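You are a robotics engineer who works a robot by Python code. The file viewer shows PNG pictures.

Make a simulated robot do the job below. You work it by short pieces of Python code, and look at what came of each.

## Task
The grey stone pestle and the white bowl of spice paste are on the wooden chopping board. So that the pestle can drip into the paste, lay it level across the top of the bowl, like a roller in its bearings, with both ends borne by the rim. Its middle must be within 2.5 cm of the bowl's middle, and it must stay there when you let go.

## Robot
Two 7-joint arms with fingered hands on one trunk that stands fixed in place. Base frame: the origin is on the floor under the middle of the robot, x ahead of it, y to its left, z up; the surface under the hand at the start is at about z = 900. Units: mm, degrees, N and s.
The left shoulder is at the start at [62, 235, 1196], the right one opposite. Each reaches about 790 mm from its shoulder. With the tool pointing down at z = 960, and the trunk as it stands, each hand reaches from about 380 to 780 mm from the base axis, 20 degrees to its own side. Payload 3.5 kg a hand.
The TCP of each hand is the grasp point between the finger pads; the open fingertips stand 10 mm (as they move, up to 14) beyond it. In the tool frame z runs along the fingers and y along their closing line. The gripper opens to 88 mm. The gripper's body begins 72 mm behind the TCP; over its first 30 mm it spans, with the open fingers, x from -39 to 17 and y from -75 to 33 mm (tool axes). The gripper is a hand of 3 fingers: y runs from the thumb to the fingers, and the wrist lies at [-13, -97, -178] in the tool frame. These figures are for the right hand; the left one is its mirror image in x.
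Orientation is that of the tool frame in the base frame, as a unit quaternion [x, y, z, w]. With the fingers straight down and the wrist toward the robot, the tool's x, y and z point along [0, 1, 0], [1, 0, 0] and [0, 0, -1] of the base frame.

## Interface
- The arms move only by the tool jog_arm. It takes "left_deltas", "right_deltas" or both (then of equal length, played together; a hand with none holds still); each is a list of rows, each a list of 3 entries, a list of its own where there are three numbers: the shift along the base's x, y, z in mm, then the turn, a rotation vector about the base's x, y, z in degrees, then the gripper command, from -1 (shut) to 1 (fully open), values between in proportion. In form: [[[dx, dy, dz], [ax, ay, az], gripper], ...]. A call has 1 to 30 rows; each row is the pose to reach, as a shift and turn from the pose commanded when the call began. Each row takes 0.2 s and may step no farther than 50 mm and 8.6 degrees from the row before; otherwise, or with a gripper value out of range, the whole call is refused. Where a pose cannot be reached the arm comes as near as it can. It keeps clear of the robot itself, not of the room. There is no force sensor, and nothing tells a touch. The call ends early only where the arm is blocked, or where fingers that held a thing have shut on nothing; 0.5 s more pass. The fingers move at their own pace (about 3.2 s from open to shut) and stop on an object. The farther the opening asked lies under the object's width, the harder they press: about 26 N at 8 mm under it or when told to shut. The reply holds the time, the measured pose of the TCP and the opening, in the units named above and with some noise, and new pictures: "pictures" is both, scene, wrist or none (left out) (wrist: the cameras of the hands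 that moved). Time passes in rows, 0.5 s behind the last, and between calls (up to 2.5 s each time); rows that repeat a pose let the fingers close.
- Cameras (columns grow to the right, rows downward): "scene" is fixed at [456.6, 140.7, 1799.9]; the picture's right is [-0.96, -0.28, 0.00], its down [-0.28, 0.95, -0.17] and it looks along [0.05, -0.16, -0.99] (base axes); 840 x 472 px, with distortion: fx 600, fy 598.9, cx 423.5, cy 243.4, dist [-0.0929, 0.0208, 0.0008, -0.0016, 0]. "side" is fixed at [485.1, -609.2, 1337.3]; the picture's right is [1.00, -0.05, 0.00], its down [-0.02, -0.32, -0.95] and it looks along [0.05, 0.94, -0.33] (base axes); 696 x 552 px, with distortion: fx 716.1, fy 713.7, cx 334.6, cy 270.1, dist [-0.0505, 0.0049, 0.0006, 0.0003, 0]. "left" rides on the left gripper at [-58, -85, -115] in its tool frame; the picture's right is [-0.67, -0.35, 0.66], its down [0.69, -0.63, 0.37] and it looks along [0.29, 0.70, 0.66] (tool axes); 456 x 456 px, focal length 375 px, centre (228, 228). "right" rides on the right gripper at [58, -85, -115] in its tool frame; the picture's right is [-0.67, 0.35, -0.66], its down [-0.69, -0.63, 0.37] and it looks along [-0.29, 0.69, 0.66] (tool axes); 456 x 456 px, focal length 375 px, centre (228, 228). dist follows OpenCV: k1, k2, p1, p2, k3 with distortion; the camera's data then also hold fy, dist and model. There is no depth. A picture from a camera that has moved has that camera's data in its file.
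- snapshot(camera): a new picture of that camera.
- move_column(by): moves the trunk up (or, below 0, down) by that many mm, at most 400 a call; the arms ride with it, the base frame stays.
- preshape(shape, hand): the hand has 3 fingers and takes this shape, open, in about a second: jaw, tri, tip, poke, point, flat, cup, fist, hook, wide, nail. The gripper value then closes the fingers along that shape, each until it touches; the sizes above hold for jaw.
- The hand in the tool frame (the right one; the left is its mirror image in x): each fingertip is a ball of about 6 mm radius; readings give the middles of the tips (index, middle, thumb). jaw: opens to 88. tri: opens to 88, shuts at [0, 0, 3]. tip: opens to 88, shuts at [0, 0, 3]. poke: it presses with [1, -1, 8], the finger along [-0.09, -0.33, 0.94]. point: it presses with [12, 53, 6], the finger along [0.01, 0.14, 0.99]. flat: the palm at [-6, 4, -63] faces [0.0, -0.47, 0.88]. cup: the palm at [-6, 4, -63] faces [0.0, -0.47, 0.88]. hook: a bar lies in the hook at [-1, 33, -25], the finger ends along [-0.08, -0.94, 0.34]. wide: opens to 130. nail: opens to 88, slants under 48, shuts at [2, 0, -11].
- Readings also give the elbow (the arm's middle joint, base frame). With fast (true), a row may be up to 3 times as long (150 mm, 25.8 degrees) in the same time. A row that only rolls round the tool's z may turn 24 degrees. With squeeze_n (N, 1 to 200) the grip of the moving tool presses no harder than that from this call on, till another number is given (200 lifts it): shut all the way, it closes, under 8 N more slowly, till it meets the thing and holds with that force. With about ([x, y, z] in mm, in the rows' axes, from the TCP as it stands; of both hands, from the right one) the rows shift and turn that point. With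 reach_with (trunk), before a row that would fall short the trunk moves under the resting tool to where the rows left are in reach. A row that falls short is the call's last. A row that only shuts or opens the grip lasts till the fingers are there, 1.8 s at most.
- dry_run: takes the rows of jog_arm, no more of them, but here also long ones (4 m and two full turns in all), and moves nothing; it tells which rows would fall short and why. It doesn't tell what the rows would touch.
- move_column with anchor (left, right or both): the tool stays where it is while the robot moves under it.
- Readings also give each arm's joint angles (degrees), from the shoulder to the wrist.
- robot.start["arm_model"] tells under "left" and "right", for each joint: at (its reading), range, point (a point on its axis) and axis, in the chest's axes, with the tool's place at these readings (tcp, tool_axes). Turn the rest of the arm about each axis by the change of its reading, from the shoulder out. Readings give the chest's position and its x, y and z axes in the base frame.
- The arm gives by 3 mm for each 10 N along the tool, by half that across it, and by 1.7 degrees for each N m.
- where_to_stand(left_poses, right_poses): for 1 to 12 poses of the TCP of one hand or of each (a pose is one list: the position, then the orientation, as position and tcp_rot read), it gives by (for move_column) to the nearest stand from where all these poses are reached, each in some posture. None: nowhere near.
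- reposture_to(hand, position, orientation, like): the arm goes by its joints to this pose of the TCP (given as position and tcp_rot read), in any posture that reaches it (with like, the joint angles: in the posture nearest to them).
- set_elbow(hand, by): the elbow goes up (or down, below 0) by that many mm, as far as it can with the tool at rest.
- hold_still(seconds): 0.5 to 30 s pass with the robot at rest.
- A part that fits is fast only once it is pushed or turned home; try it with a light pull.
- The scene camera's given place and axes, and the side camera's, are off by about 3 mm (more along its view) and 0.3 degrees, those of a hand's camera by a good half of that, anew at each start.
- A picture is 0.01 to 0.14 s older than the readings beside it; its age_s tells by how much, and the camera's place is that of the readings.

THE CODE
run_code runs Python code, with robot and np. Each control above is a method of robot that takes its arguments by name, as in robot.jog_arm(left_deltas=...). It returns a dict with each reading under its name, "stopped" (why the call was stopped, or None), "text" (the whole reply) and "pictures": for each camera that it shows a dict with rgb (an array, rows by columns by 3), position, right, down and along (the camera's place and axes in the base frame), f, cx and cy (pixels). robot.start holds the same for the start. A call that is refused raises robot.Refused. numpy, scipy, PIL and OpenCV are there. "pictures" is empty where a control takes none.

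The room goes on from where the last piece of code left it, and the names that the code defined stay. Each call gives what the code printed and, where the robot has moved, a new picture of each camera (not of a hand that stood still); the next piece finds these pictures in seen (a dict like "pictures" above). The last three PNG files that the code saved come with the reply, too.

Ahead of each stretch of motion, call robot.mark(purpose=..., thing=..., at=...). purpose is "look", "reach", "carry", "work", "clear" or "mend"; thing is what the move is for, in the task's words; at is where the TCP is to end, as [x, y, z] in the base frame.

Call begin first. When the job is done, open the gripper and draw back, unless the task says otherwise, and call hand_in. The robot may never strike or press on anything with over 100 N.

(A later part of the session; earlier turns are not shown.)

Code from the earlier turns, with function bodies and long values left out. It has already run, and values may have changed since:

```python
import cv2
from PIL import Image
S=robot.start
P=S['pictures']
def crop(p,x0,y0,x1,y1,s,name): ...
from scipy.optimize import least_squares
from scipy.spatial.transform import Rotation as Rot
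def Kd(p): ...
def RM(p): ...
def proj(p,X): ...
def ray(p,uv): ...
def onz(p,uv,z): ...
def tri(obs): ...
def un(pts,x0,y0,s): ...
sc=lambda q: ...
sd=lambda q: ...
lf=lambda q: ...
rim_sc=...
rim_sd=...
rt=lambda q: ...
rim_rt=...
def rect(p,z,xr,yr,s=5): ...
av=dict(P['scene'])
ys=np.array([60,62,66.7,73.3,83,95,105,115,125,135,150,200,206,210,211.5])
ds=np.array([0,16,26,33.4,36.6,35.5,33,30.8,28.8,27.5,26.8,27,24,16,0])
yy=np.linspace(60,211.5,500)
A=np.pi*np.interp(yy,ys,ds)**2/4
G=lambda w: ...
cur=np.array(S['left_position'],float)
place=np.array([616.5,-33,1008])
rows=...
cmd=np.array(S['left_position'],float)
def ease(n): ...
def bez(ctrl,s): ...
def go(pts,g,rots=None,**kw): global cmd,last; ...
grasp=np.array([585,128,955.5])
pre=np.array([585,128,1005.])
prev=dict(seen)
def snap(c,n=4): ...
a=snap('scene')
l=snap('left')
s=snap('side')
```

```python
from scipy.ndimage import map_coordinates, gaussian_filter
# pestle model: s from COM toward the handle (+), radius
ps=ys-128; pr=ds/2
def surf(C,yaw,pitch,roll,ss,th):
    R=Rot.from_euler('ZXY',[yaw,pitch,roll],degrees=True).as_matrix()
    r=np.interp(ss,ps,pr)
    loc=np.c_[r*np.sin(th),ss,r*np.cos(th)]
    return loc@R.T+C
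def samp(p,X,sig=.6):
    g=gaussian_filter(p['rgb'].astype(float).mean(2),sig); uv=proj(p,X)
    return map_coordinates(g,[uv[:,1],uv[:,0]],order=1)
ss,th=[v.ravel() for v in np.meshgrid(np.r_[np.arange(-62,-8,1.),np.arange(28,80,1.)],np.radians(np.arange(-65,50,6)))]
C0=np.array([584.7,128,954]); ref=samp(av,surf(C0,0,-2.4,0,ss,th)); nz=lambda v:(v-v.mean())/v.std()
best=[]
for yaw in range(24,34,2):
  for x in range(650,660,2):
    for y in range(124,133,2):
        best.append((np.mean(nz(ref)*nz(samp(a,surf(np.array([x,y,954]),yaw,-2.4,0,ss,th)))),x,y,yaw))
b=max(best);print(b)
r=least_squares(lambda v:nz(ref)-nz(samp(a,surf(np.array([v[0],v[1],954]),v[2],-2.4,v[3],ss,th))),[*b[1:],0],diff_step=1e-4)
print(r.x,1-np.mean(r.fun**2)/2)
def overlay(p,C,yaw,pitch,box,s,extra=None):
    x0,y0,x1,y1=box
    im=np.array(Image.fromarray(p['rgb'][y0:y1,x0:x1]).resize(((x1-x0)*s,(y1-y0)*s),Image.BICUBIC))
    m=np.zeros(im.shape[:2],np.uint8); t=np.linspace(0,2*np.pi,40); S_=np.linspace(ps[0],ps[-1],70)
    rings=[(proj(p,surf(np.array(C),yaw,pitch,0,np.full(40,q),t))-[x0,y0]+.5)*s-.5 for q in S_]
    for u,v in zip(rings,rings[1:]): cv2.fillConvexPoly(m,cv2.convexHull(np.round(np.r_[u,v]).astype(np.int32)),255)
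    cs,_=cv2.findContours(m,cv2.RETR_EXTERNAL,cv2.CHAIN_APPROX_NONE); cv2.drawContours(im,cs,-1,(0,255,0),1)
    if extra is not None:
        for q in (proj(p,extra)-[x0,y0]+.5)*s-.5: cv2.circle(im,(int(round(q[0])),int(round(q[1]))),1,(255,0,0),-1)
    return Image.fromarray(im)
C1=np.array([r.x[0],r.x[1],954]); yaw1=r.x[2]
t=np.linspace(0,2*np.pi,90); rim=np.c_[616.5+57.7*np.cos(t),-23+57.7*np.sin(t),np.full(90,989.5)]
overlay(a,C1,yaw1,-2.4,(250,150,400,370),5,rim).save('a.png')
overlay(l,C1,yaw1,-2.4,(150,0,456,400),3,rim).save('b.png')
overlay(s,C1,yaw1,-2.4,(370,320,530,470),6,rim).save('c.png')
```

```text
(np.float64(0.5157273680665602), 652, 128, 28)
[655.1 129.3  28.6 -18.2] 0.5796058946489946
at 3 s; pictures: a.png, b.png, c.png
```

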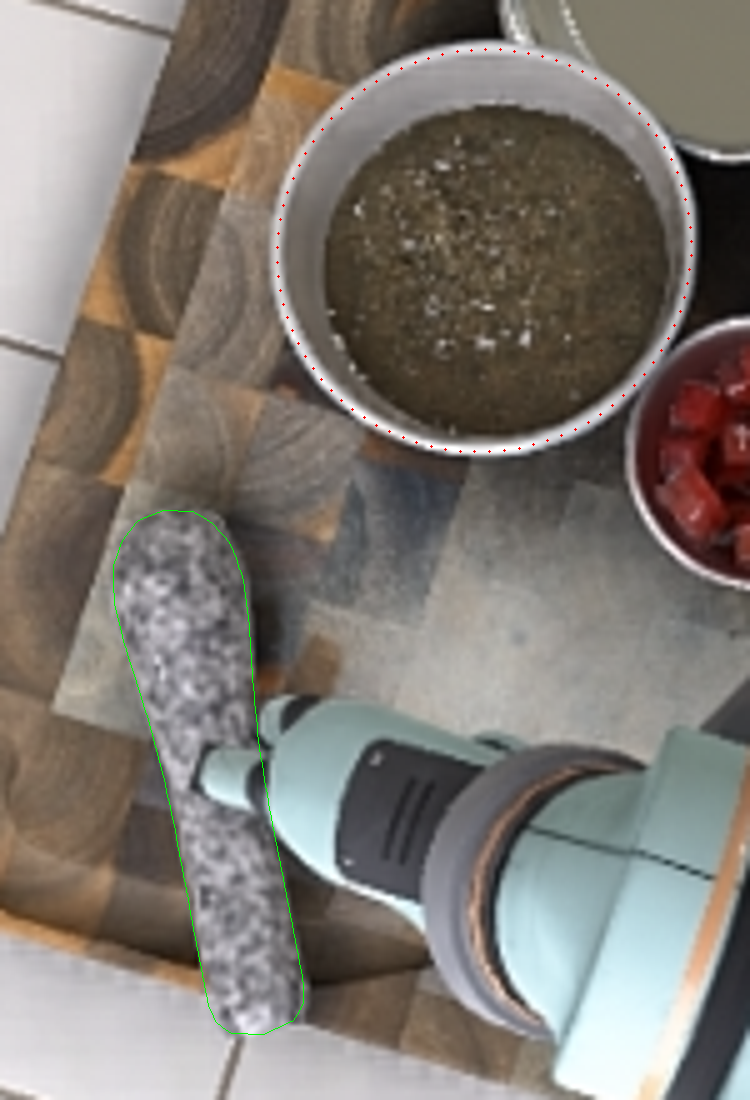

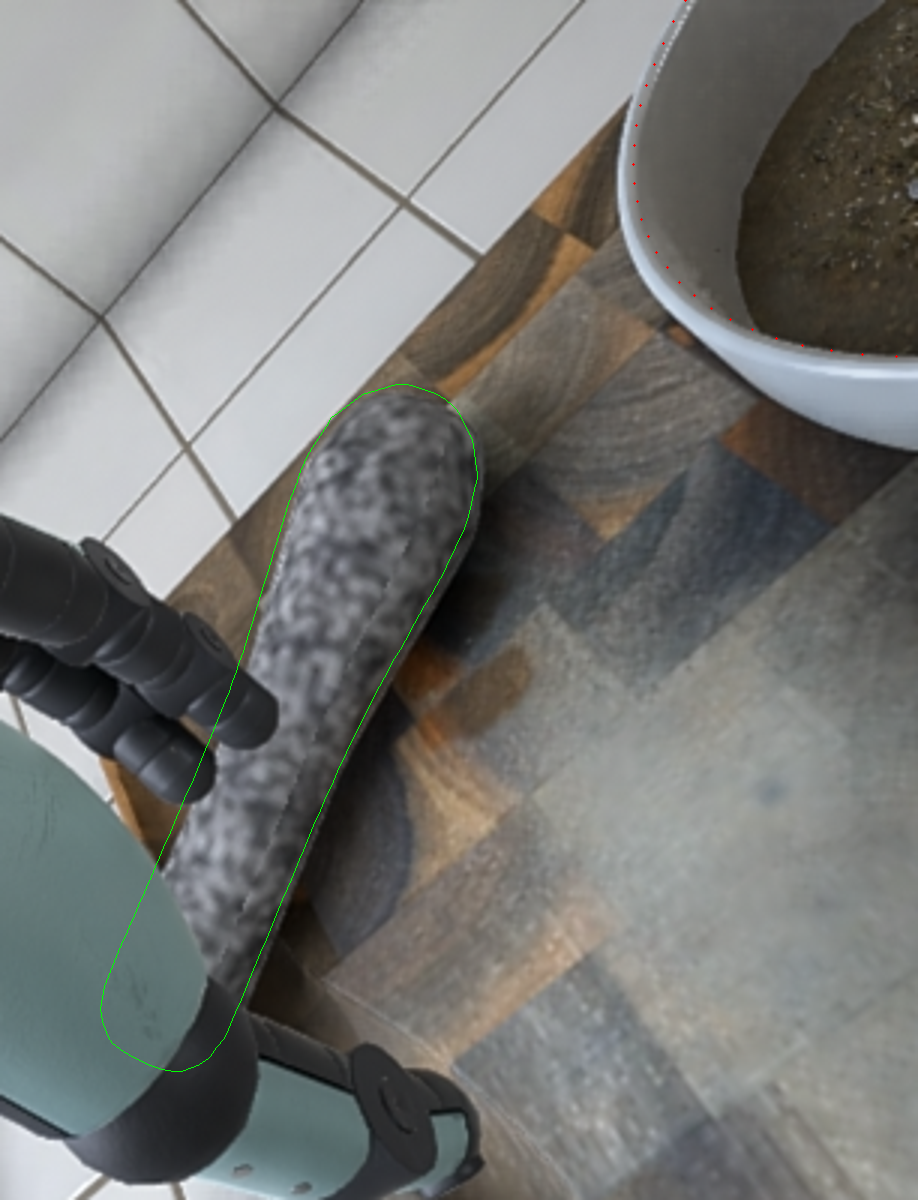

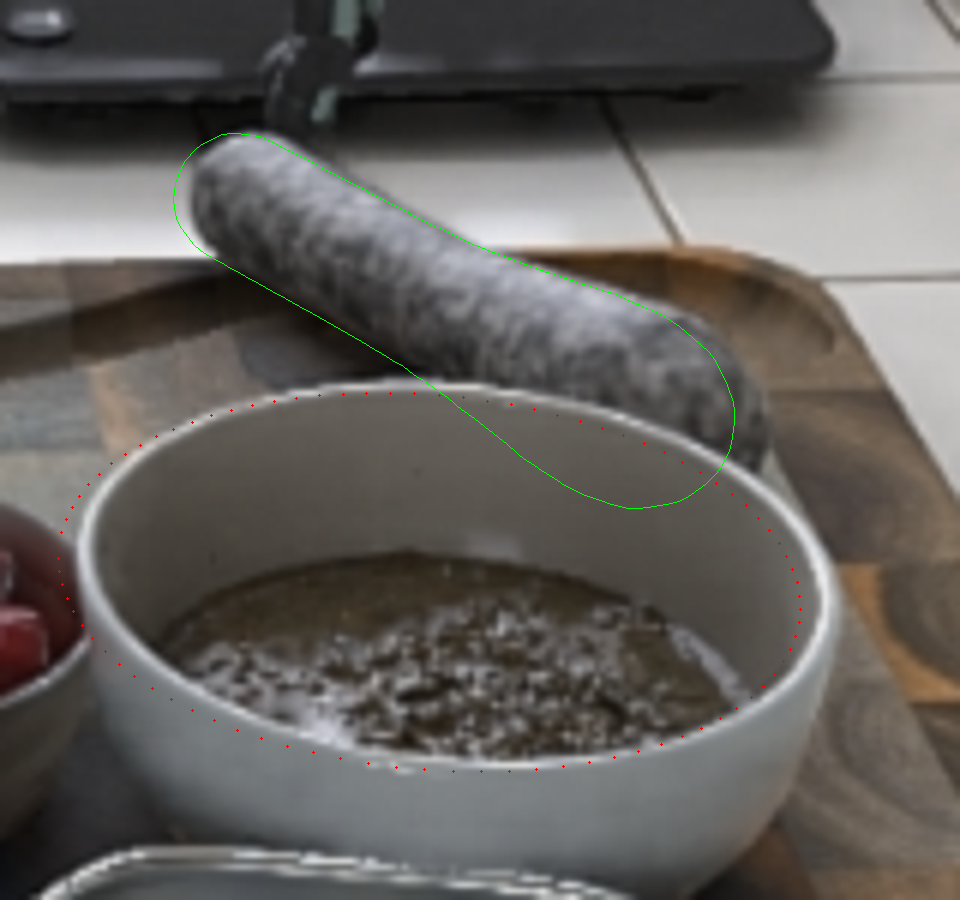

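```python
def rect0(p,z,xr,yr,s=2):
    xs=np.arange(xr[0],xr[1],1/s); ys_=np.arange(yr[0],yr[1],1/s)
    X,Y=np.meshgrid(xs,ys_,indexing='ij'); W=np.c_[X.ravel(),Y.ravel(),np.full(X.size,z)]
    uv=proj(p,W).reshape(*X.shape,2).astype(np.float32)
    h,w=p['rgb'].shape[:2]
    ok=(uv[...,0]>1)&(uv[...,0]<w-2)&(uv[...,1]>1)&(uv[...,1]<h-2)&(((W-p['position'])@p['along']).reshape(X.shape)>0)
    im=cv2.remap(p['rgb'],uv[...,0],uv[...,1],cv2.INTER_LINEAR).astype(np.float32)
    im=np.log(im+10); im=cv2.GaussianBlur(im,(0,0),1.8)-cv2.GaussianBlur(im,(0,0),10)
    return im,ok
XR=(380,750);YR=(-260,200)
def matches(pa,pb,z=936,h=26,m=22,thr=.8):
    A,oa=rect0(pa,z,XR,YR);B,ob=rect0(pb,z,XR,YR);out=[]
    for i in range(h+m,A.shape[0]-h-m,30):
        for j in range(h+m,A.shape[1]-h-m,30):
            if not(oa[i-h:i+h,j-h:j+h].all() and ob[i-h-8:i+h+8,j-h-8:j+h+8].all()):continue
            r=cv2.matchTemplate(B[i-h-m:i+h+m+1,j-h-m:j+h+m+1],A[i-h:i+h+1,j-h:j+h+1],cv2.TM_CCOEFF_NORMED)
            u,v=np.unravel_index(r.argmax(),r.shape)
            if r.max()<thr or min(u,v)<2 or max(u,v)>2*m-2: continue
            cu=2*r[u,v]-r[u-1,v]-r[u+1,v];cv_=2*r[u,v]-r[u,v-1]-r[u,v+1]
            if min(cu,cv_)<.008: continue
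            du=u-m+(r[u+1,v]-r[u-1,v])/2/cu; dv=v-m+(r[u,v+1]-r[u,v-1])/2/cv_
            Xa=np.array([XR[0]+i/2,YR[0]+j/2,z]);Xb=Xa+[du/2,dv/2,0]
            if Xa[1]<60 and 430<Xa[0]<690 and Xa[1]>-220: continue
            out.append(np.r_[proj(pa,Xa)[0],proj(pb,Xb)[0]])
    return np.array(out)
cams={'scene':av,'side':P['side'],'l0':P['left'],'l1':l,'r':P['right']}
M={'side':matches(av,P['side'],thr=.7),'l0':matches(av,P['left']),'l1':matches(a,l),'r':matches(av,P['right'])}
print({k:len(v) for k,v in M.items()})
def adj(p,v):
    q=dict(p);R=RM(p); q['position']=p['position']+v[:3]@R
    R2=Rot.from_rotvec(v[3:],degrees=True).as_matrix()@R
    q['right'],q['down'],q['along']=R2; return q
rim_l1=un([(680,8),(655,60),(635,120),(626,180),(634,235),(660,283),(705,322),(770,349),(840,362),(910,366)],150,0,3)
def unpack(v):
    return {'scene':adj(av,v[0:6]),'side':adj(P['side'],v[6:12]),'l0':adj(P['left'],v[12:18]+v[29:35]),'l1':adj(l,v[12:18]+v[35:41]),'r':adj(P['right'],v[18:24])}
def res(v):
    c=unpack(v);z=v[24];o=[]
    for k,m in M.items():
        if len(m): o.append((onz(c['scene'],m[:,:2],z)-onz(c[k],m[:,2:],z))[:,:2].ravel()/(1. if k=='side' else .5))
    for k,uv in (('scene',rim_sc),('side',rim_sd),('r',rim_rt),('l1',rim_l1)):
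        o.append((np.linalg.norm(onz(c[k],uv,v[27])[:,:2]-v[25:27],axis=1)-v[28])/.6)
    o=np.concatenate(o); o=np.sign(o)*np.sqrt(2*np.log1p(o**2/2))
    sg=np.array([2,2,3.5,.2,.2,.2]); sn=np.array([.5,.5,.5,.1,.1,.1])
    return np.r_[o,v[0:6]/sg,v[6:12]/sg,v[12:18]/sg/.6,v[18:24]/sg/.6,v[29:35]/sn,v[35:41]/sn]
v0=np.r_[np.zeros(24),936,616.5,-23,989,57.7,np.zeros(12)]
rb=least_squares(res,v0); V=rb.x
np.set_printoptions(precision=2,suppress=True)
print(V[:24].reshape(4,6),V[24:29],V[29:]); print(np.sqrt(np.diag(np.linalg.inv(rb.jac.T@rb.jac)))[24:29],np.median(abs(rb.fun)))
c=unpack(V)
zc=V[24]+16.5
C2=onz(c['scene'],proj(a,C1),zc)[0];print(C2)
rim=np.c_[V[25]+V[28]*np.cos(t),V[26]+V[28]*np.sin(t),np.full(90,V[27])]
overlay(adj(a,V[:6]),C2,yaw1,-2.4,(250,150,400,370),5,rim).save('a.png')
overlay(c['l1'],C2,yaw1,-2.4,(150,0,456,400),3,rim).save('b.png')
overlay(adj(s,V[6:12]),C2,yaw1,-2.4,(370,320,530,470),6,rim).save('c.png')
```

```text
{'side': 77, 'l0': 42, 'l1': 13, 'r': 60}
[[-0.84 -0.81 -0.3   0.1  -0.07 -0.01]
 [-1.2   0.17  1.87  0.13  0.2  -0.06]
 [ 0.4   0.18 -3.2   0.    0.03 -0.03]
 [-0.12 -0.82  2.47  0.07 -0.04  0.09]] [933.34 616.38 -23.16 988.85  57.58] [-0.17  0.34 -0.12  0.08  0.03 -0.07  0.24 -0.31 -0.06 -0.07 -0.01  0.05]
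[1.56 1.25 0.92 1.4  0.21] 0.20361796651188524
[655.78 129.86 949.84]
at 3 s; pictures: a.png, b.png, c.png
```

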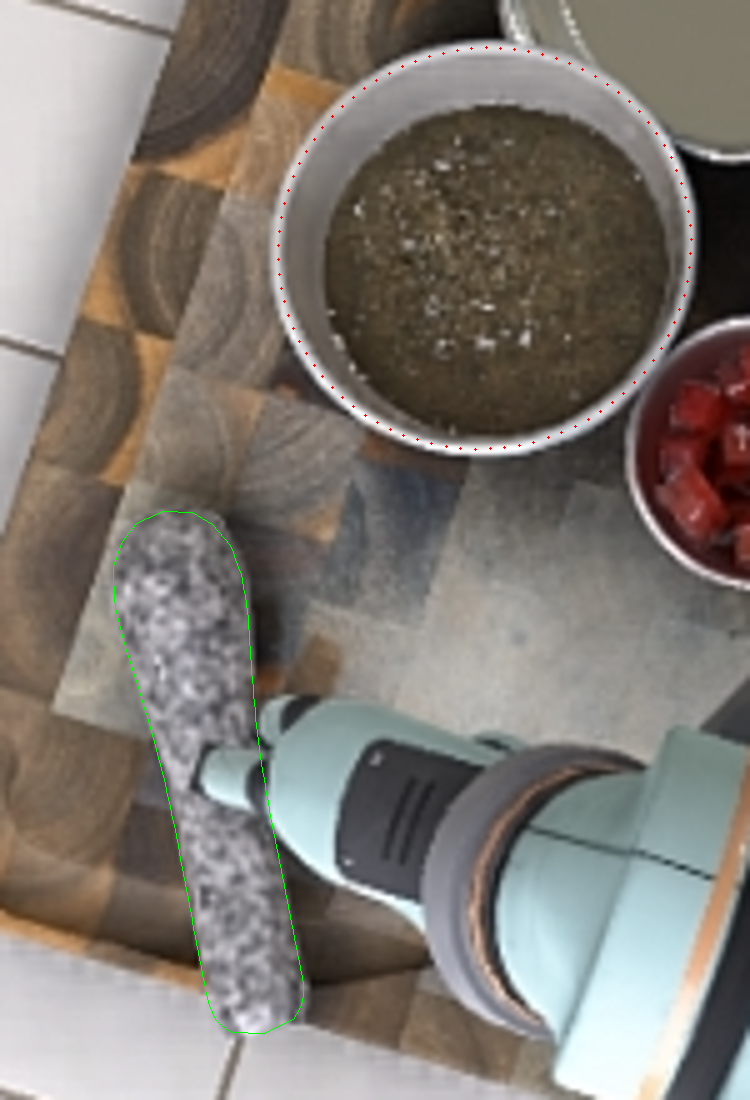

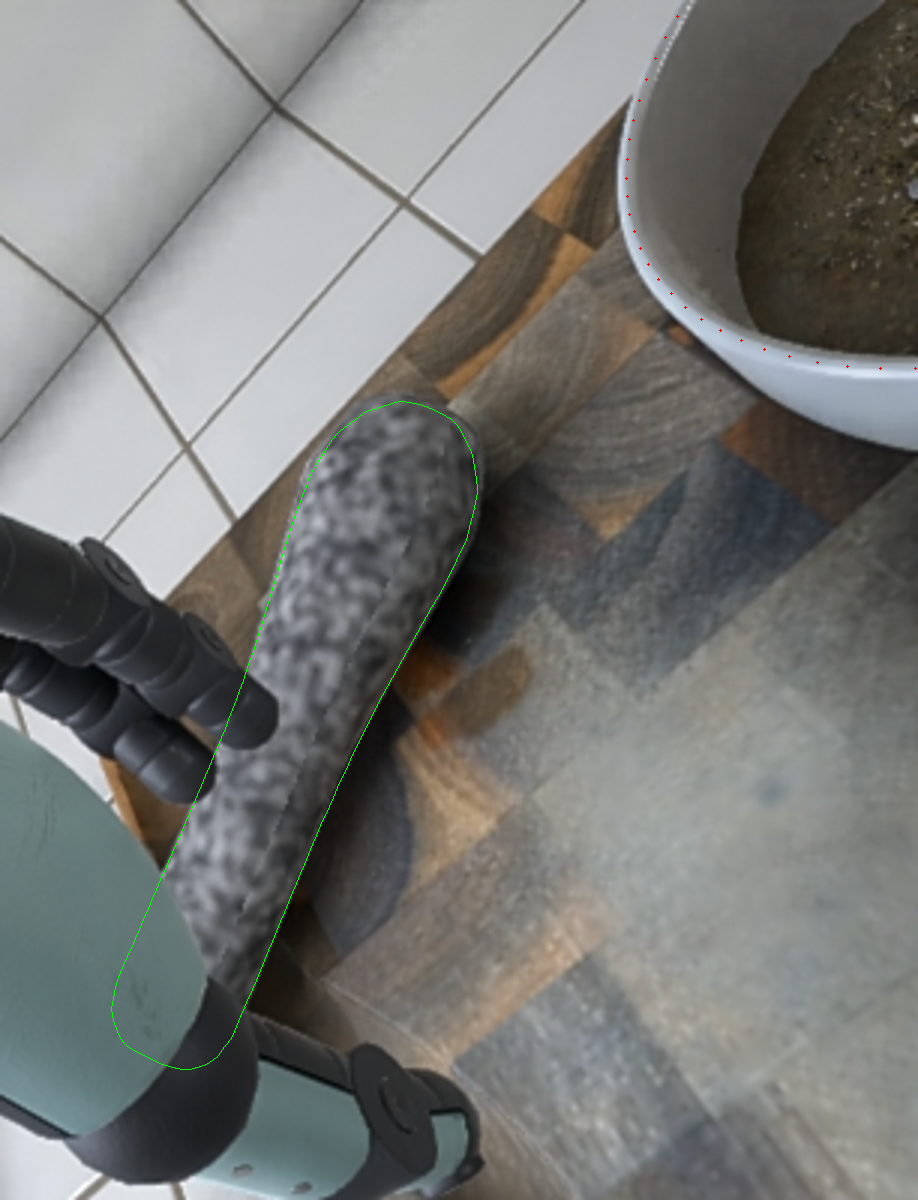

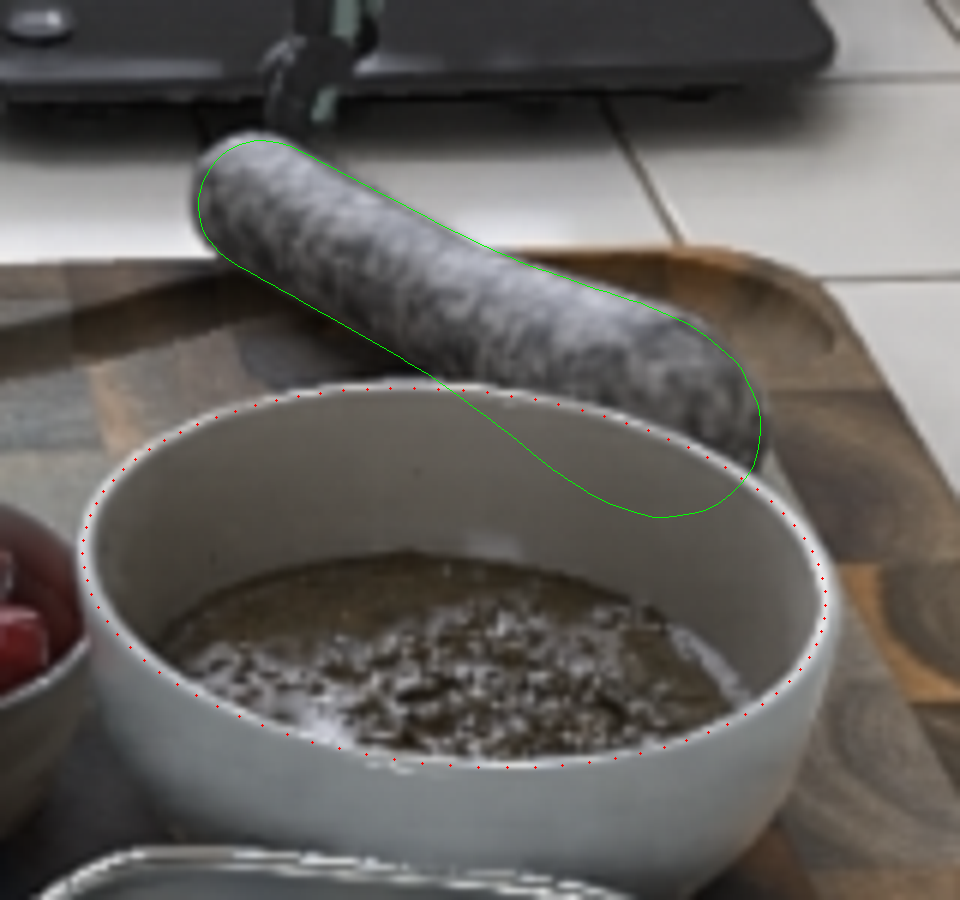

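```python
ds=np.array([0,17.5,27.5,35,38.2,36.6,33.6,31,28.8,27.6,27,27.6,24.5,16,0]); pr=ds/2
ps=(ys-128)*1.004
cmd=np.array([583.3,128.4,1005.3])
grasp=np.array([655.5,129.3,951.5]); YAW=28.6
e=ease(12)
pts=[bez([cmd,[655.5,129.3,1010],[655.5,129.3,1005],[655.5,129.3,990],grasp],q) for q in e]
rots=[[0,0,YAW*q] for q in np.r_[ease(7),np.ones(5)]]
ax=Rot.from_euler('z',YAW,degrees=True).apply([0,1,0])
for p,ro in zip(pts,rots):
    tips=p+Rot.from_rotvec(ro,degrees=True).apply([[34,-5,-4],[35,10,-3],[-36,0,-3]])
    d=tips-[655.5,129.5,950.5]; sa=d@ax
    print(p,round(ro[2],1),np.linalg.norm(d-np.outer(sa,ax),axis=1)-np.interp(sa,ps,pr)-6)
dr=robot.dry_run(left_deltas=[[list(map(float,p-cmd)),list(map(float,r_)),G(58)] for p,r_ in zip(pts,rots)])['text'];print(dr)
if 'every row is in reach' in dr:
    robot.mark(purpose='reach',thing='grey stone pestle',at=grasp.tolist())
    go(pts,G(58),rots)
```

```text
[ 588.82  128.47 1005.65] 1.6 [40.1  37.61 85.33]
[ 602.43  128.64 1006.37] 5.7 [34.98 34.44 76.43]
[ 618.91  128.84 1006.8 ] 11.3 [32.23 33.83 65.93]
[ 633.76  129.03 1006.18] 17.3 [32.99 35.67 56.28]
[ 644.56  129.16 1003.81] 22.9 [34.21 36.94 48.12]
[650.99 129.24 999.17] 27.0 [33.17 35.58 40.72]
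[654.05 129.28 992.09] 28.6 [29.21 31.45 33.53]
[655.17 129.3  982.83] 28.6 [23.34 25.63 26.51]
[655.46 129.3  972.32] 28.6 [17.63 19.88 20.51]
[655.5  129.3  962.16] 28.6 [14.12 16.22 16.89]
[655.5  129.3  954.48] 28.6 [13.27 15.17 15.88]
[655.5 129.3 951.5] 28.6 [13.4  15.22 15.92]
every row is in reach
left fingertips at the last pose, as now bent (base frame): [[687.0, 140.0, 948.0], [682.0, 153.0, 949.0], [624.0, 111.0, 949.0]]
None
t: 5.9
left_position: [655.1, 129.0, 952.4]
left_tcp_rot: [0.511, 0.86, -0.001, -0.001]
left_gripper_width: 59.8
left_shape: jaw
left_fingertips: [[-5.3, 33.8, 3.8], [9.6, 34.9, 2.4], [0.1, -36.0, 3.2]]
left_joint angles: [79.3, 31.0, -63.1, 66.6, 71.8, -100.3, 110.7]
left_elbow: [353.2, 292.0, 1135.0]
right_position: [385.2, -127.0, 1199.4]
right_tcp_rot: [0.706, 0.708, -0.001, -0.001]
right_gripper_width: 87.4
right_shape: jaw
right_fingertips: [[5.1, 48.9, 2.0], [-10.0, 50.1, 2.6], [0.8, -50.3, 1.2]]
right_joint angles: [114.0, 71.2, -64.4, 130.8, 127.2, -112.8, 123.0]
right_elbow: [251.0, -424.2, 1342.0]
left joints allow a turn about the tool's z of: [100.0, -40.0]
trunk travel left (down, up): [-259.0, 196.0]
chest position: [4.7, -0.7, 1183.0]
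chest axes: [[0.9944, 0.0, -0.1057], [0.0, 1.0, 0.0004], [0.1057, -0.0004, 0.9944]]
at 6 s; pictures: scene, left, side
```

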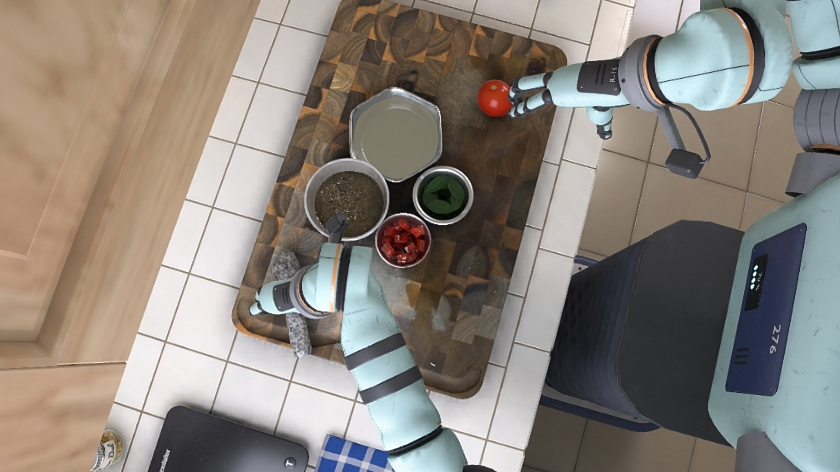

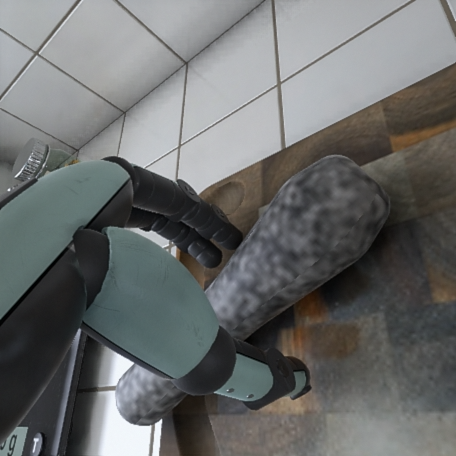

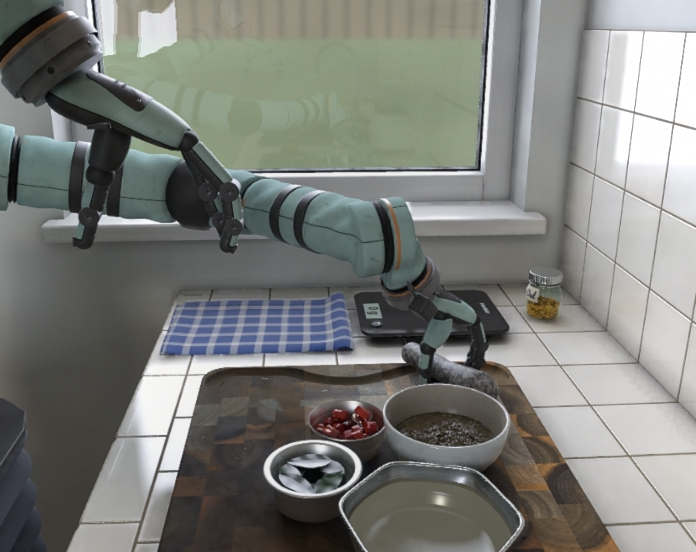

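```python
l2=snap('left'); st2=last
robot.mark(purpose='reach',thing='grey stone pestle',at=grasp.tolist())
go([cmd],-1,squeeze_n=20)
l3=snap('left'); st3=last
Cg=np.array([655.5,129.5,950.5])
overlay(adj(l2,V[12:18]),Cg,yaw1,-2.4,(100,130,420,440),3).save('a.png')
overlay(adj(l3,V[12:18]),Cg,yaw1,-2.4,(100,130,420,440),3).save('b.png')
```

```text
taken
None
t: 8.2
left_position: [655.8, 129.8, 952.0]
left_tcp_rot: [0.511, 0.86, -0.002, -0.002]
left_gripper_width: 18.3
left_shape: jaw
left_fingertips: [[-4.7, 15.3, 2.2], [10.2, 13.9, 2.6], [-0.3, -20.4, 3.5]]
left_joint angles: [79.3, 30.8, -63.1, 66.3, 71.7, -100.2, 110.6]
left_elbow: [353.7, 292.8, 1137.1]
right_position: [385.3, -126.9, 1199.4]
right_tcp_rot: [0.706, 0.708, -0.001, -0.001]
right_gripper_width: 87.4
right_shape: jaw
right_fingertips: [[5.1, 48.9, 2.0], [-10.0, 50.1, 2.6], [0.8, -50.3, 1.2]]
right_joint angles: [114.0, 71.2, -64.4, 130.8, 127.2, -112.8, 123.0]
right_elbow: [251.0, -424.2, 1342.0]
left joints allow a turn about the tool's z of: [100.0, -40.0]
trunk travel left (down, up): [-259.0, 196.0]
chest position: [4.9, -0.5, 1183.0]
chest axes: [[0.9944, 0.0001, -0.1059], [0.0, 1.0, 0.0003], [0.1059, -0.0003, 0.9944]]
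taken
at 8 s; pictures: scene, left, side, a.png, b.png
```

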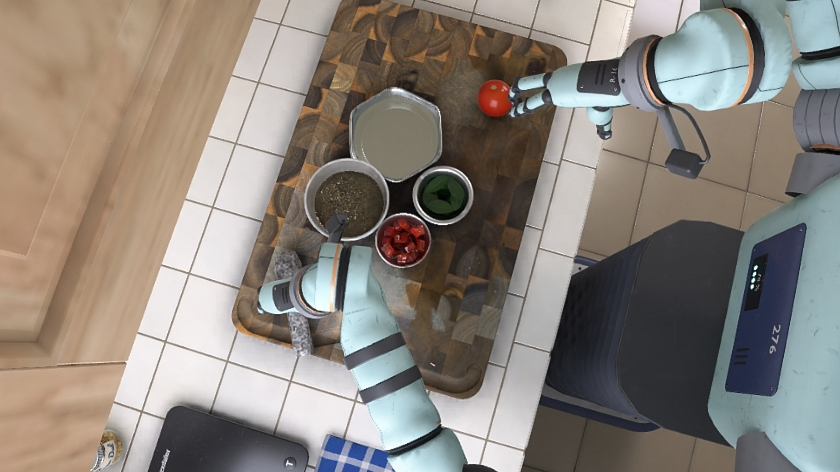

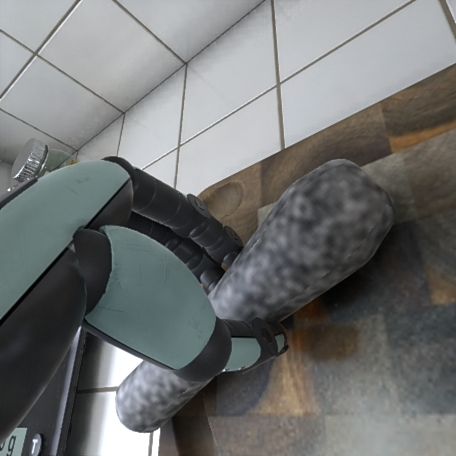

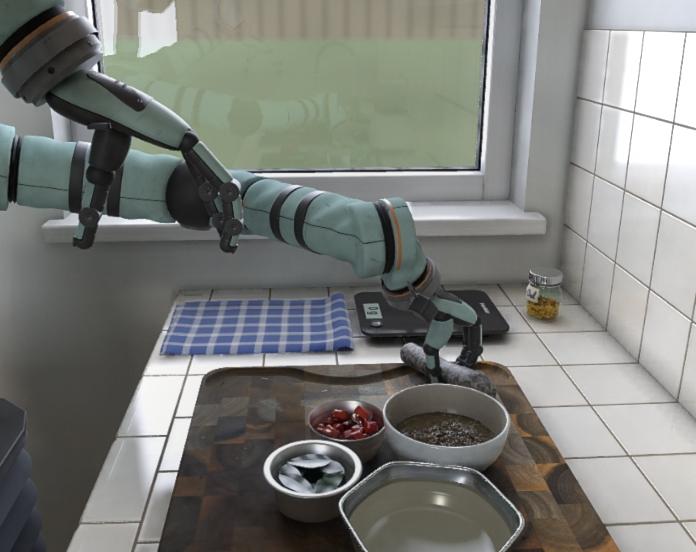

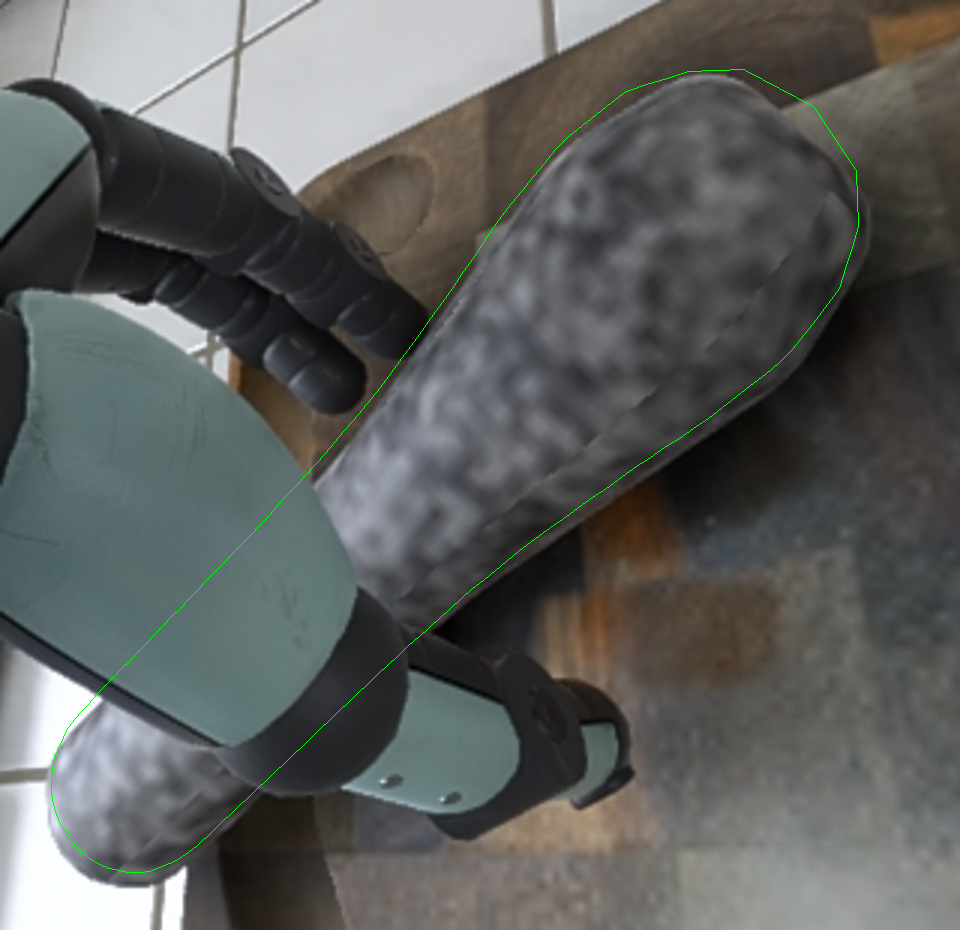

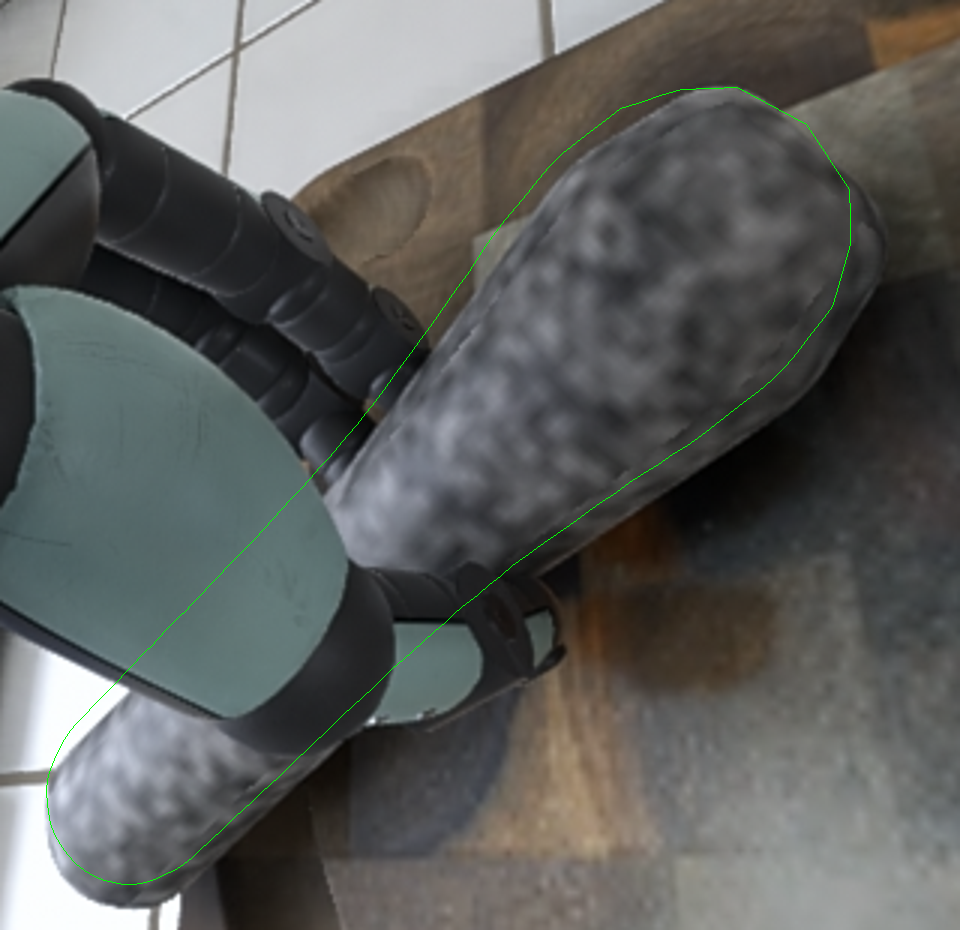

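```python
robot.mark(purpose='carry',thing='grey stone pestle',at=[619,-32,1007])
up=np.array([653,120,1020.])
go([bez([cmd,cmd+[0,0,45],up],q) for q in ease(7)],-1)
l4=snap('left'); st4=last
crop(l3,100,130,420,440,3,'a.png');crop(l4,100,130,420,440,3,'b.png')
s4=snap('side');crop(s4,380,260,530,400,6,'c.png')
```

```text
None
t: 9.9
left_position: [652.7, 118.1, 1019.9]
left_tcp_rot: [0.511, 0.86, -0.001, -0.001]
left_gripper_width: 17.8
left_shape: jaw
left_fingertips: [[-5.2, 15.0, 3.5], [10.1, 14.1, 3.8], [-0.3, -20.4, 3.5]]
left_joint angles: [84.9, 31.8, -59.6, 68.3, 79.4, -110.0, 112.9]
left_elbow: [361.6, 288.7, 1169.7]
right_position: [385.5, -127.1, 1199.3]
right_tcp_rot: [0.706, 0.708, -0.001, -0.001]
right_gripper_width: 87.4
right_shape: jaw
right_fingertips: [[5.1, 48.9, 2.0], [-10.0, 50.1, 2.6], [0.8, -50.3, 1.2]]
right_joint angles: [114.0, 71.2, -64.4, 130.8, 127.2, -112.8, 123.0]
right_elbow: [251.0, -424.2, 1342.0]
left joints allow a turn about the tool's z of: [110.0, -40.0]
trunk travel left (down, up): [-259.0, 196.0]
chest position: [5.2, -0.7, 1183.0]
chest axes: [[0.9943, 0.0001, -0.1062], [0.0, 1.0, 0.0004], [0.1062, -0.0004, 0.9943]]
taken
taken
at 10 s; pictures: scene, left, side, a.png, b.png, c.png
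```

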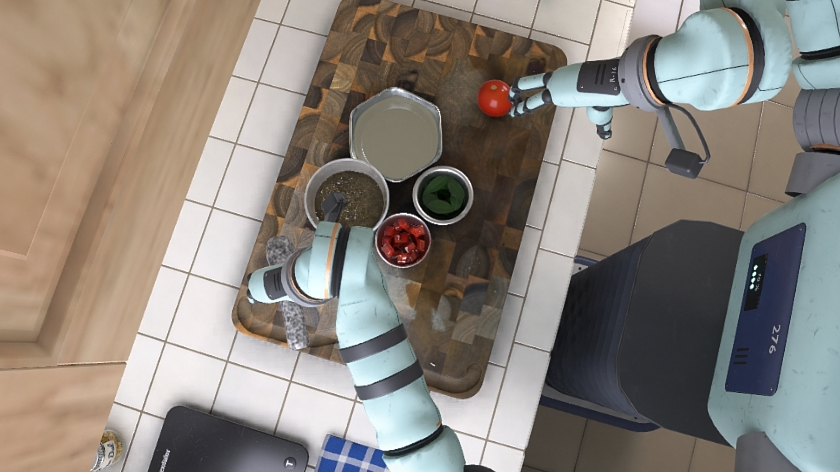

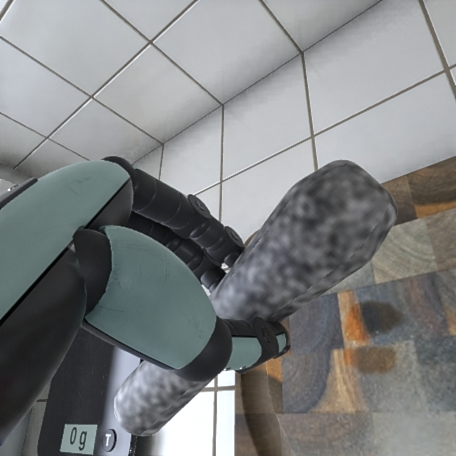

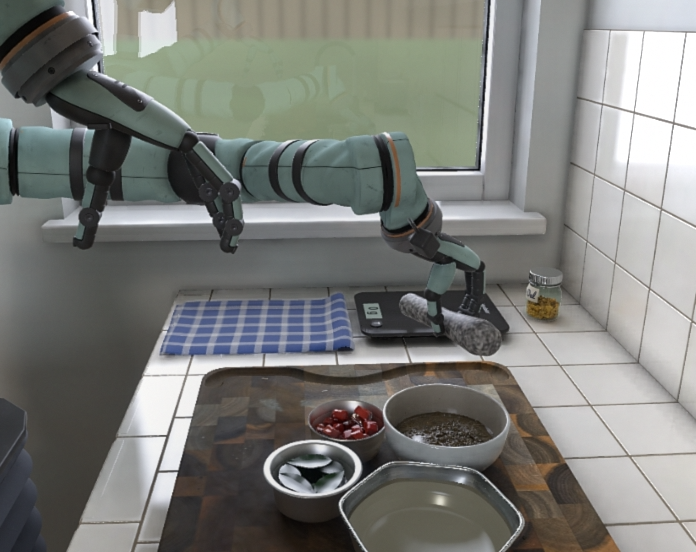

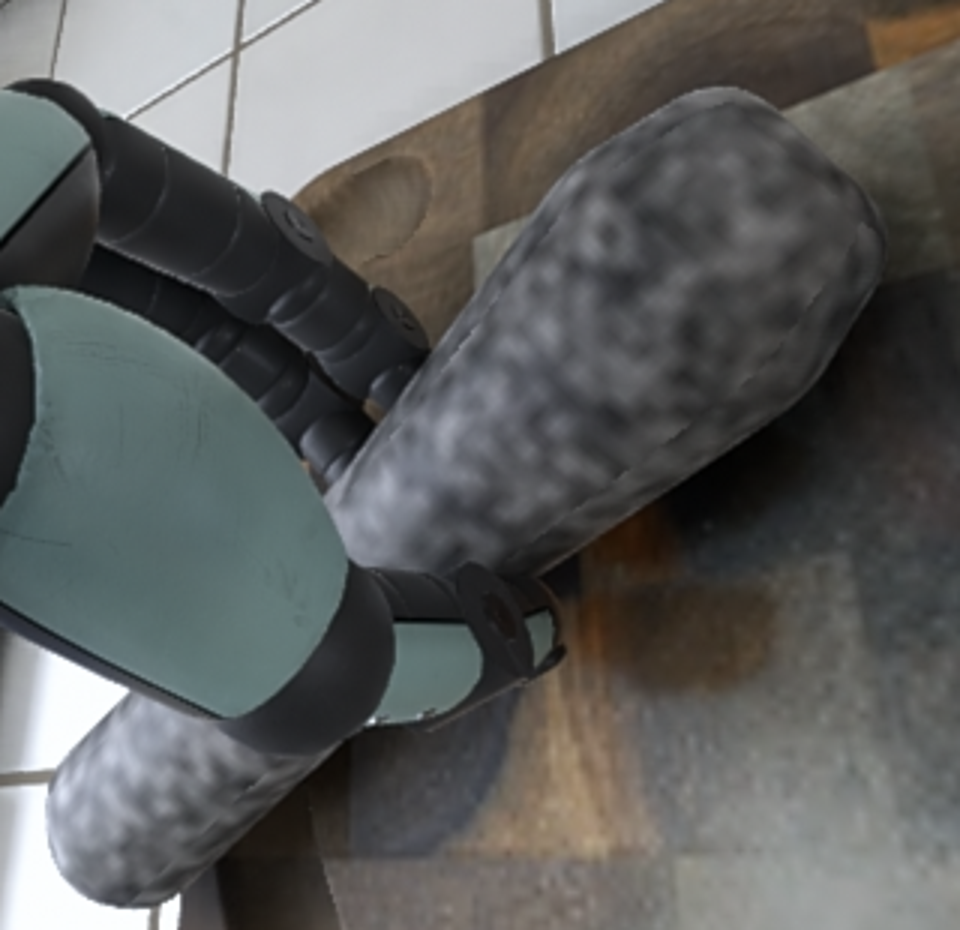

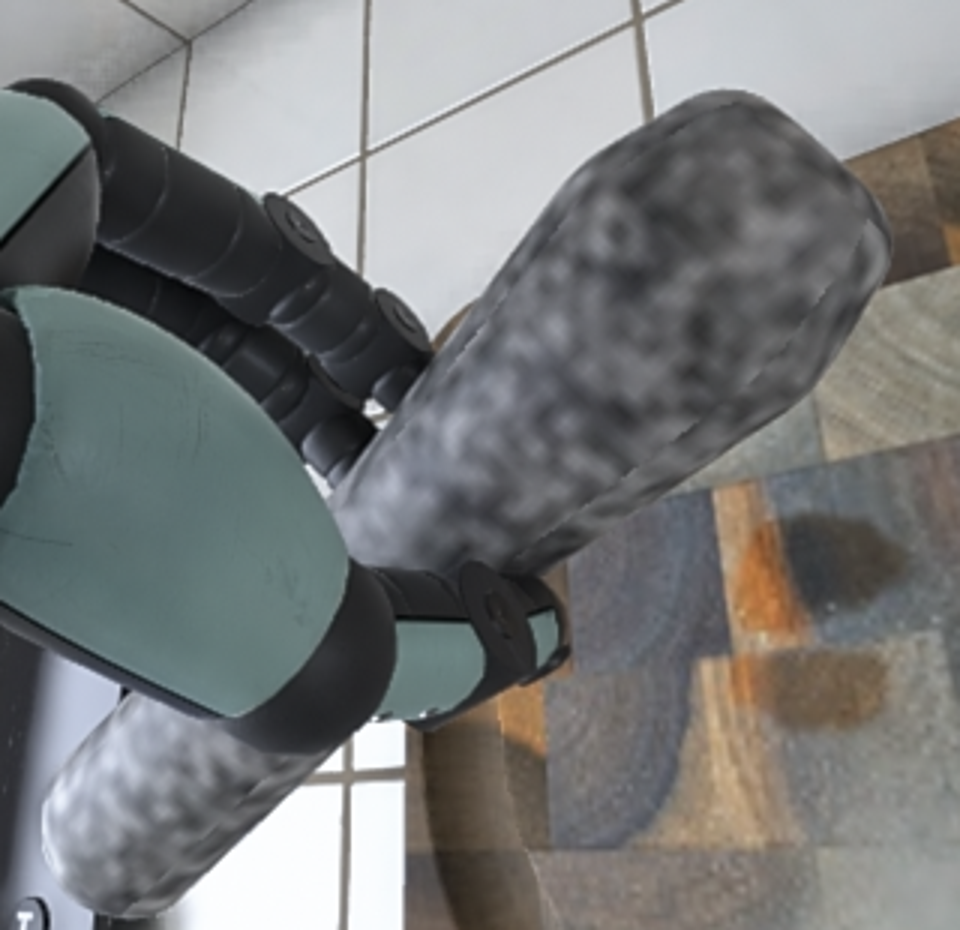

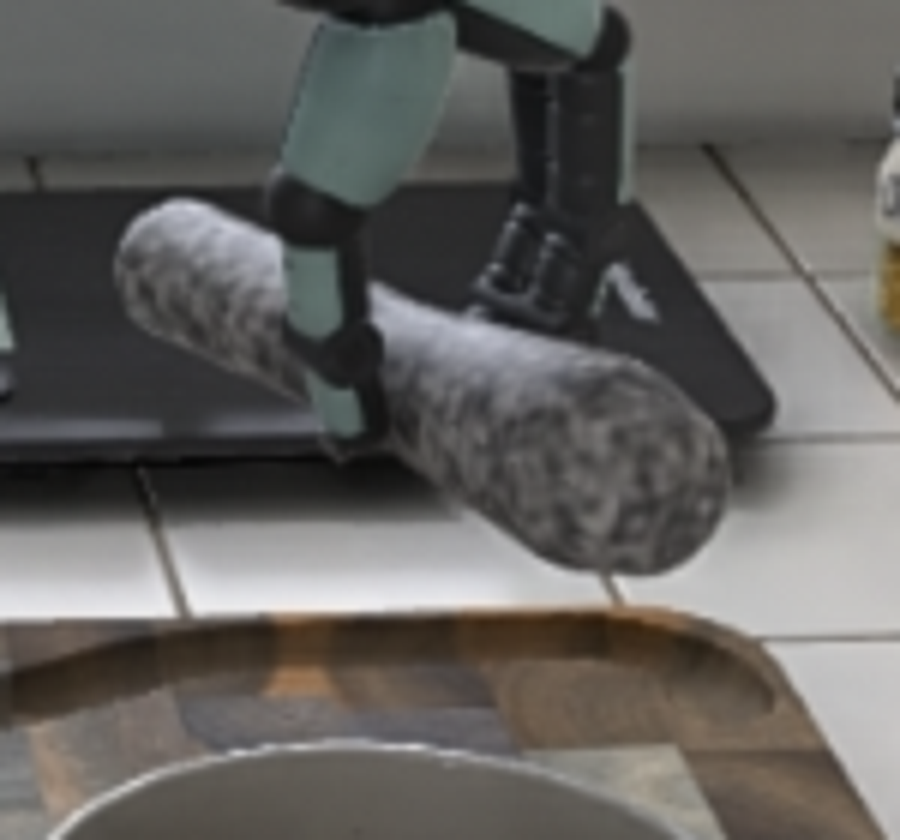

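```python
a4=snap('scene');crop(a4,240,220,340,360,7,'a.png')
```

```text
taken
at 10 s; pictures: a.png
```

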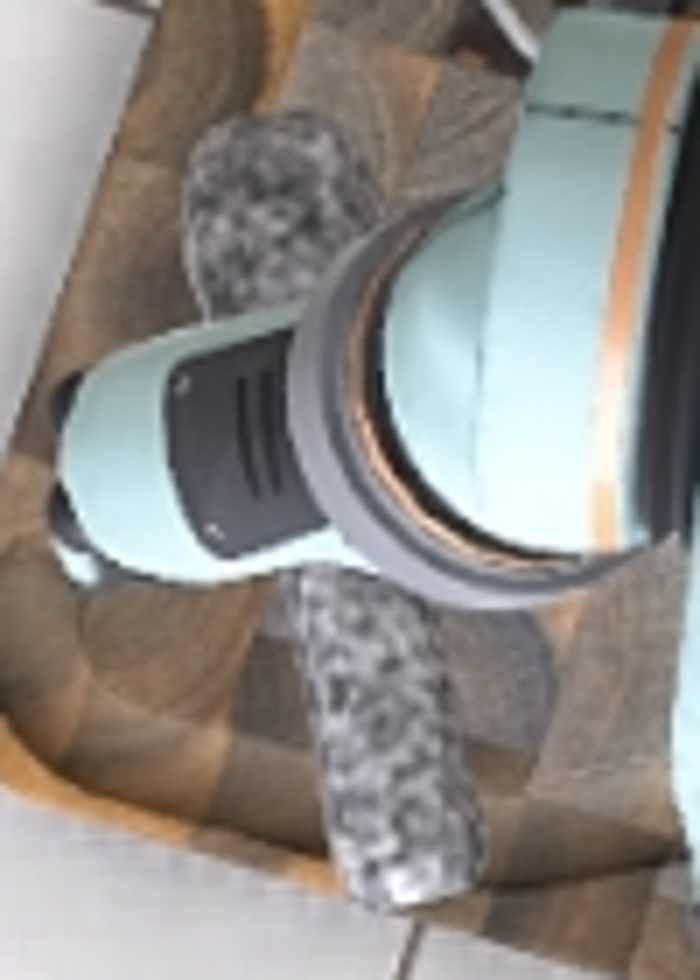

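```python
cl=un([(335,492),(385,425),(435,355),(480,297),(520,243),(560,188),(590,160),(650,122),(700,94),(730,89),(765,100),(810,135),(855,175),(885,215),(891,245),(880,285),(850,335),(815,392),(780,418),(720,455),(660,497),(590,545),(550,570),(120,700),(80,750),(48,800),(42,835),(55,880),(90,908),(135,917),(175,905),(230,855),(280,805),(325,760)],100,130,3)
cs_=un([(115,265),(125,230),(150,205),(185,198),(230,213),(275,235),(380,284),(440,308),(520,328),(600,346),(650,365),(700,410),(725,455),(728,490),(715,535),(680,565),(630,575),(570,568),(520,545),(470,505),(420,470),(300,398),(240,370),(180,345),(135,320)],380,260,6)
ca=un([(203,312),(185,260),(184,200),(195,150),(225,120),(270,112),(315,113),(350,140),(375,185),(292,600),(305,690),(320,780),(333,860),(352,900),(400,909),(450,898),(478,878),(485,840),(472,770),(452,690),(436,620)],240,220,7)
kn=np.array([0,2,5,10,17,22,27,35,50,65,85,120,143,148,150.5])
r0=np.array([6,11,14,16,18,19,19,18.3,16.2,14.5,13.5,13.7,13.7,12,7])
def sil(p,uv,C,yaw,pitch,s_,r_):
    ax=Rot.from_euler('ZX',[yaw,pitch],degrees=True).apply([0,1,0])
    d=ray(p,uv);o=p['position']-C
    t0=np.linalg.norm(o); T=t0+np.arange(-90,90,.25)
    X=o+d[:,None,:]*T[None,:,None]; sa=X@ax; rr=np.sqrt(np.maximum((X**2).sum(-1)-sa**2,0))
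    # 2D signed distance to the profile
    pts=np.c_[np.r_[s_[0],s_,s_[-1]],np.r_[-1,r_,-1]]
    near=(rr<26)&(sa>s_[0]-8)&(sa<s_[-1]+8)
    Q=np.c_[sa[near],rr[near]];D=np.full(len(Q),1e9)
    for u,v in zip(pts,pts[1:]):
        w=v-u;tt=np.clip((Q-u)@w/(w@w),0,1);D=np.minimum(D,np.linalg.norm(Q-u-tt[:,None]*w,axis=1))
    ins=(Q[:,0]>s_[0])&(Q[:,0]<s_[-1])&(Q[:,1]<np.interp(Q[:,0],s_,r_))
    F=np.full(sa.shape,8.);F[near]=np.where(ins,-D,D)
    return F.min(1)
L4=adj(l4,V[12:18]);S4=adj(s4,V[6:12]);A4=adj(a4,V[:6])
def rs(v):
    s_=kn*v[5]-68;r_=v[9:]
    return np.r_[sil(L4,cl,v[:3]+v[6:9],v[3],v[4],s_,r_)/.3,sil(S4,cs_,v[:3],v[3],v[4],s_,r_)/.6,sil(A4,ca,v[:3],v[3],v[4],s_,r_)/.6,(r_-r0)/1.5,v[6:9]/1.2]
rf=least_squares(rs,np.r_[650,117,1019,28.6,-2,1,0,0,0,r0],diff_step=None,x_scale=np.r_[np.ones(5),.01,np.ones(18)])
w=rf.x;print(w[:9],kn*w[5],w[9:],rf.fun.std())
ps=kn*w[5]-68;pr=w[9:]
overlay(L4,w[:3]+w[6:9],w[3],w[4],(100,130,420,440),3).save('a.png')
overlay(S4,w[:3],w[3],w[4],(380,260,530,400),6).save('b.png')
overlay(A4,w[:3],w[3],w[4],(240,220,340,360),7).save('c.png')
print(l4['position'],seen['left']['position'],st4['left_position'])
Rt=Rot.from_quat(st4['left_tcp_rot']); print(Rt.inv().apply(l4['position']-st4['left_position']),Rt.inv().apply(w[:3]-st4['left_position']))
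for ll,st in ((P['left'],S),(l2,st2),(l3,st3)): print(Rot.from_quat(st['left_tcp_rot']).inv().apply(ll['position']-st['left_position']))
```

```text
[ 649.06  117.85 1019.75   29.32   -1.37    1.      0.17   -0.4    -0.37] [  0.     2.     5.     9.99  16.99  21.99  26.98  34.98  49.97  64.96
  84.95 119.93 142.91 147.91 150.41] [ 7.81 12.72 14.95 16.82 18.41 19.94 19.38 18.   16.38 14.23 12.31 13.7
 13.78 11.68  6.92] 0.5334378513843193
[ 605.1   27.  1136. ] [ 605.1   27.  1136. ] [652.7, 118.1, 1019.9]
[ -57.17  -85.68 -115.91] [ 1.52 -3.32  0.16]
[ -59.02  -86.23 -112.39]
[ -55.95  -86.03 -112.8 ]
[ -58.34  -86.21 -113.61]
at 10 s; pictures: a.png, b.png, c.png
```

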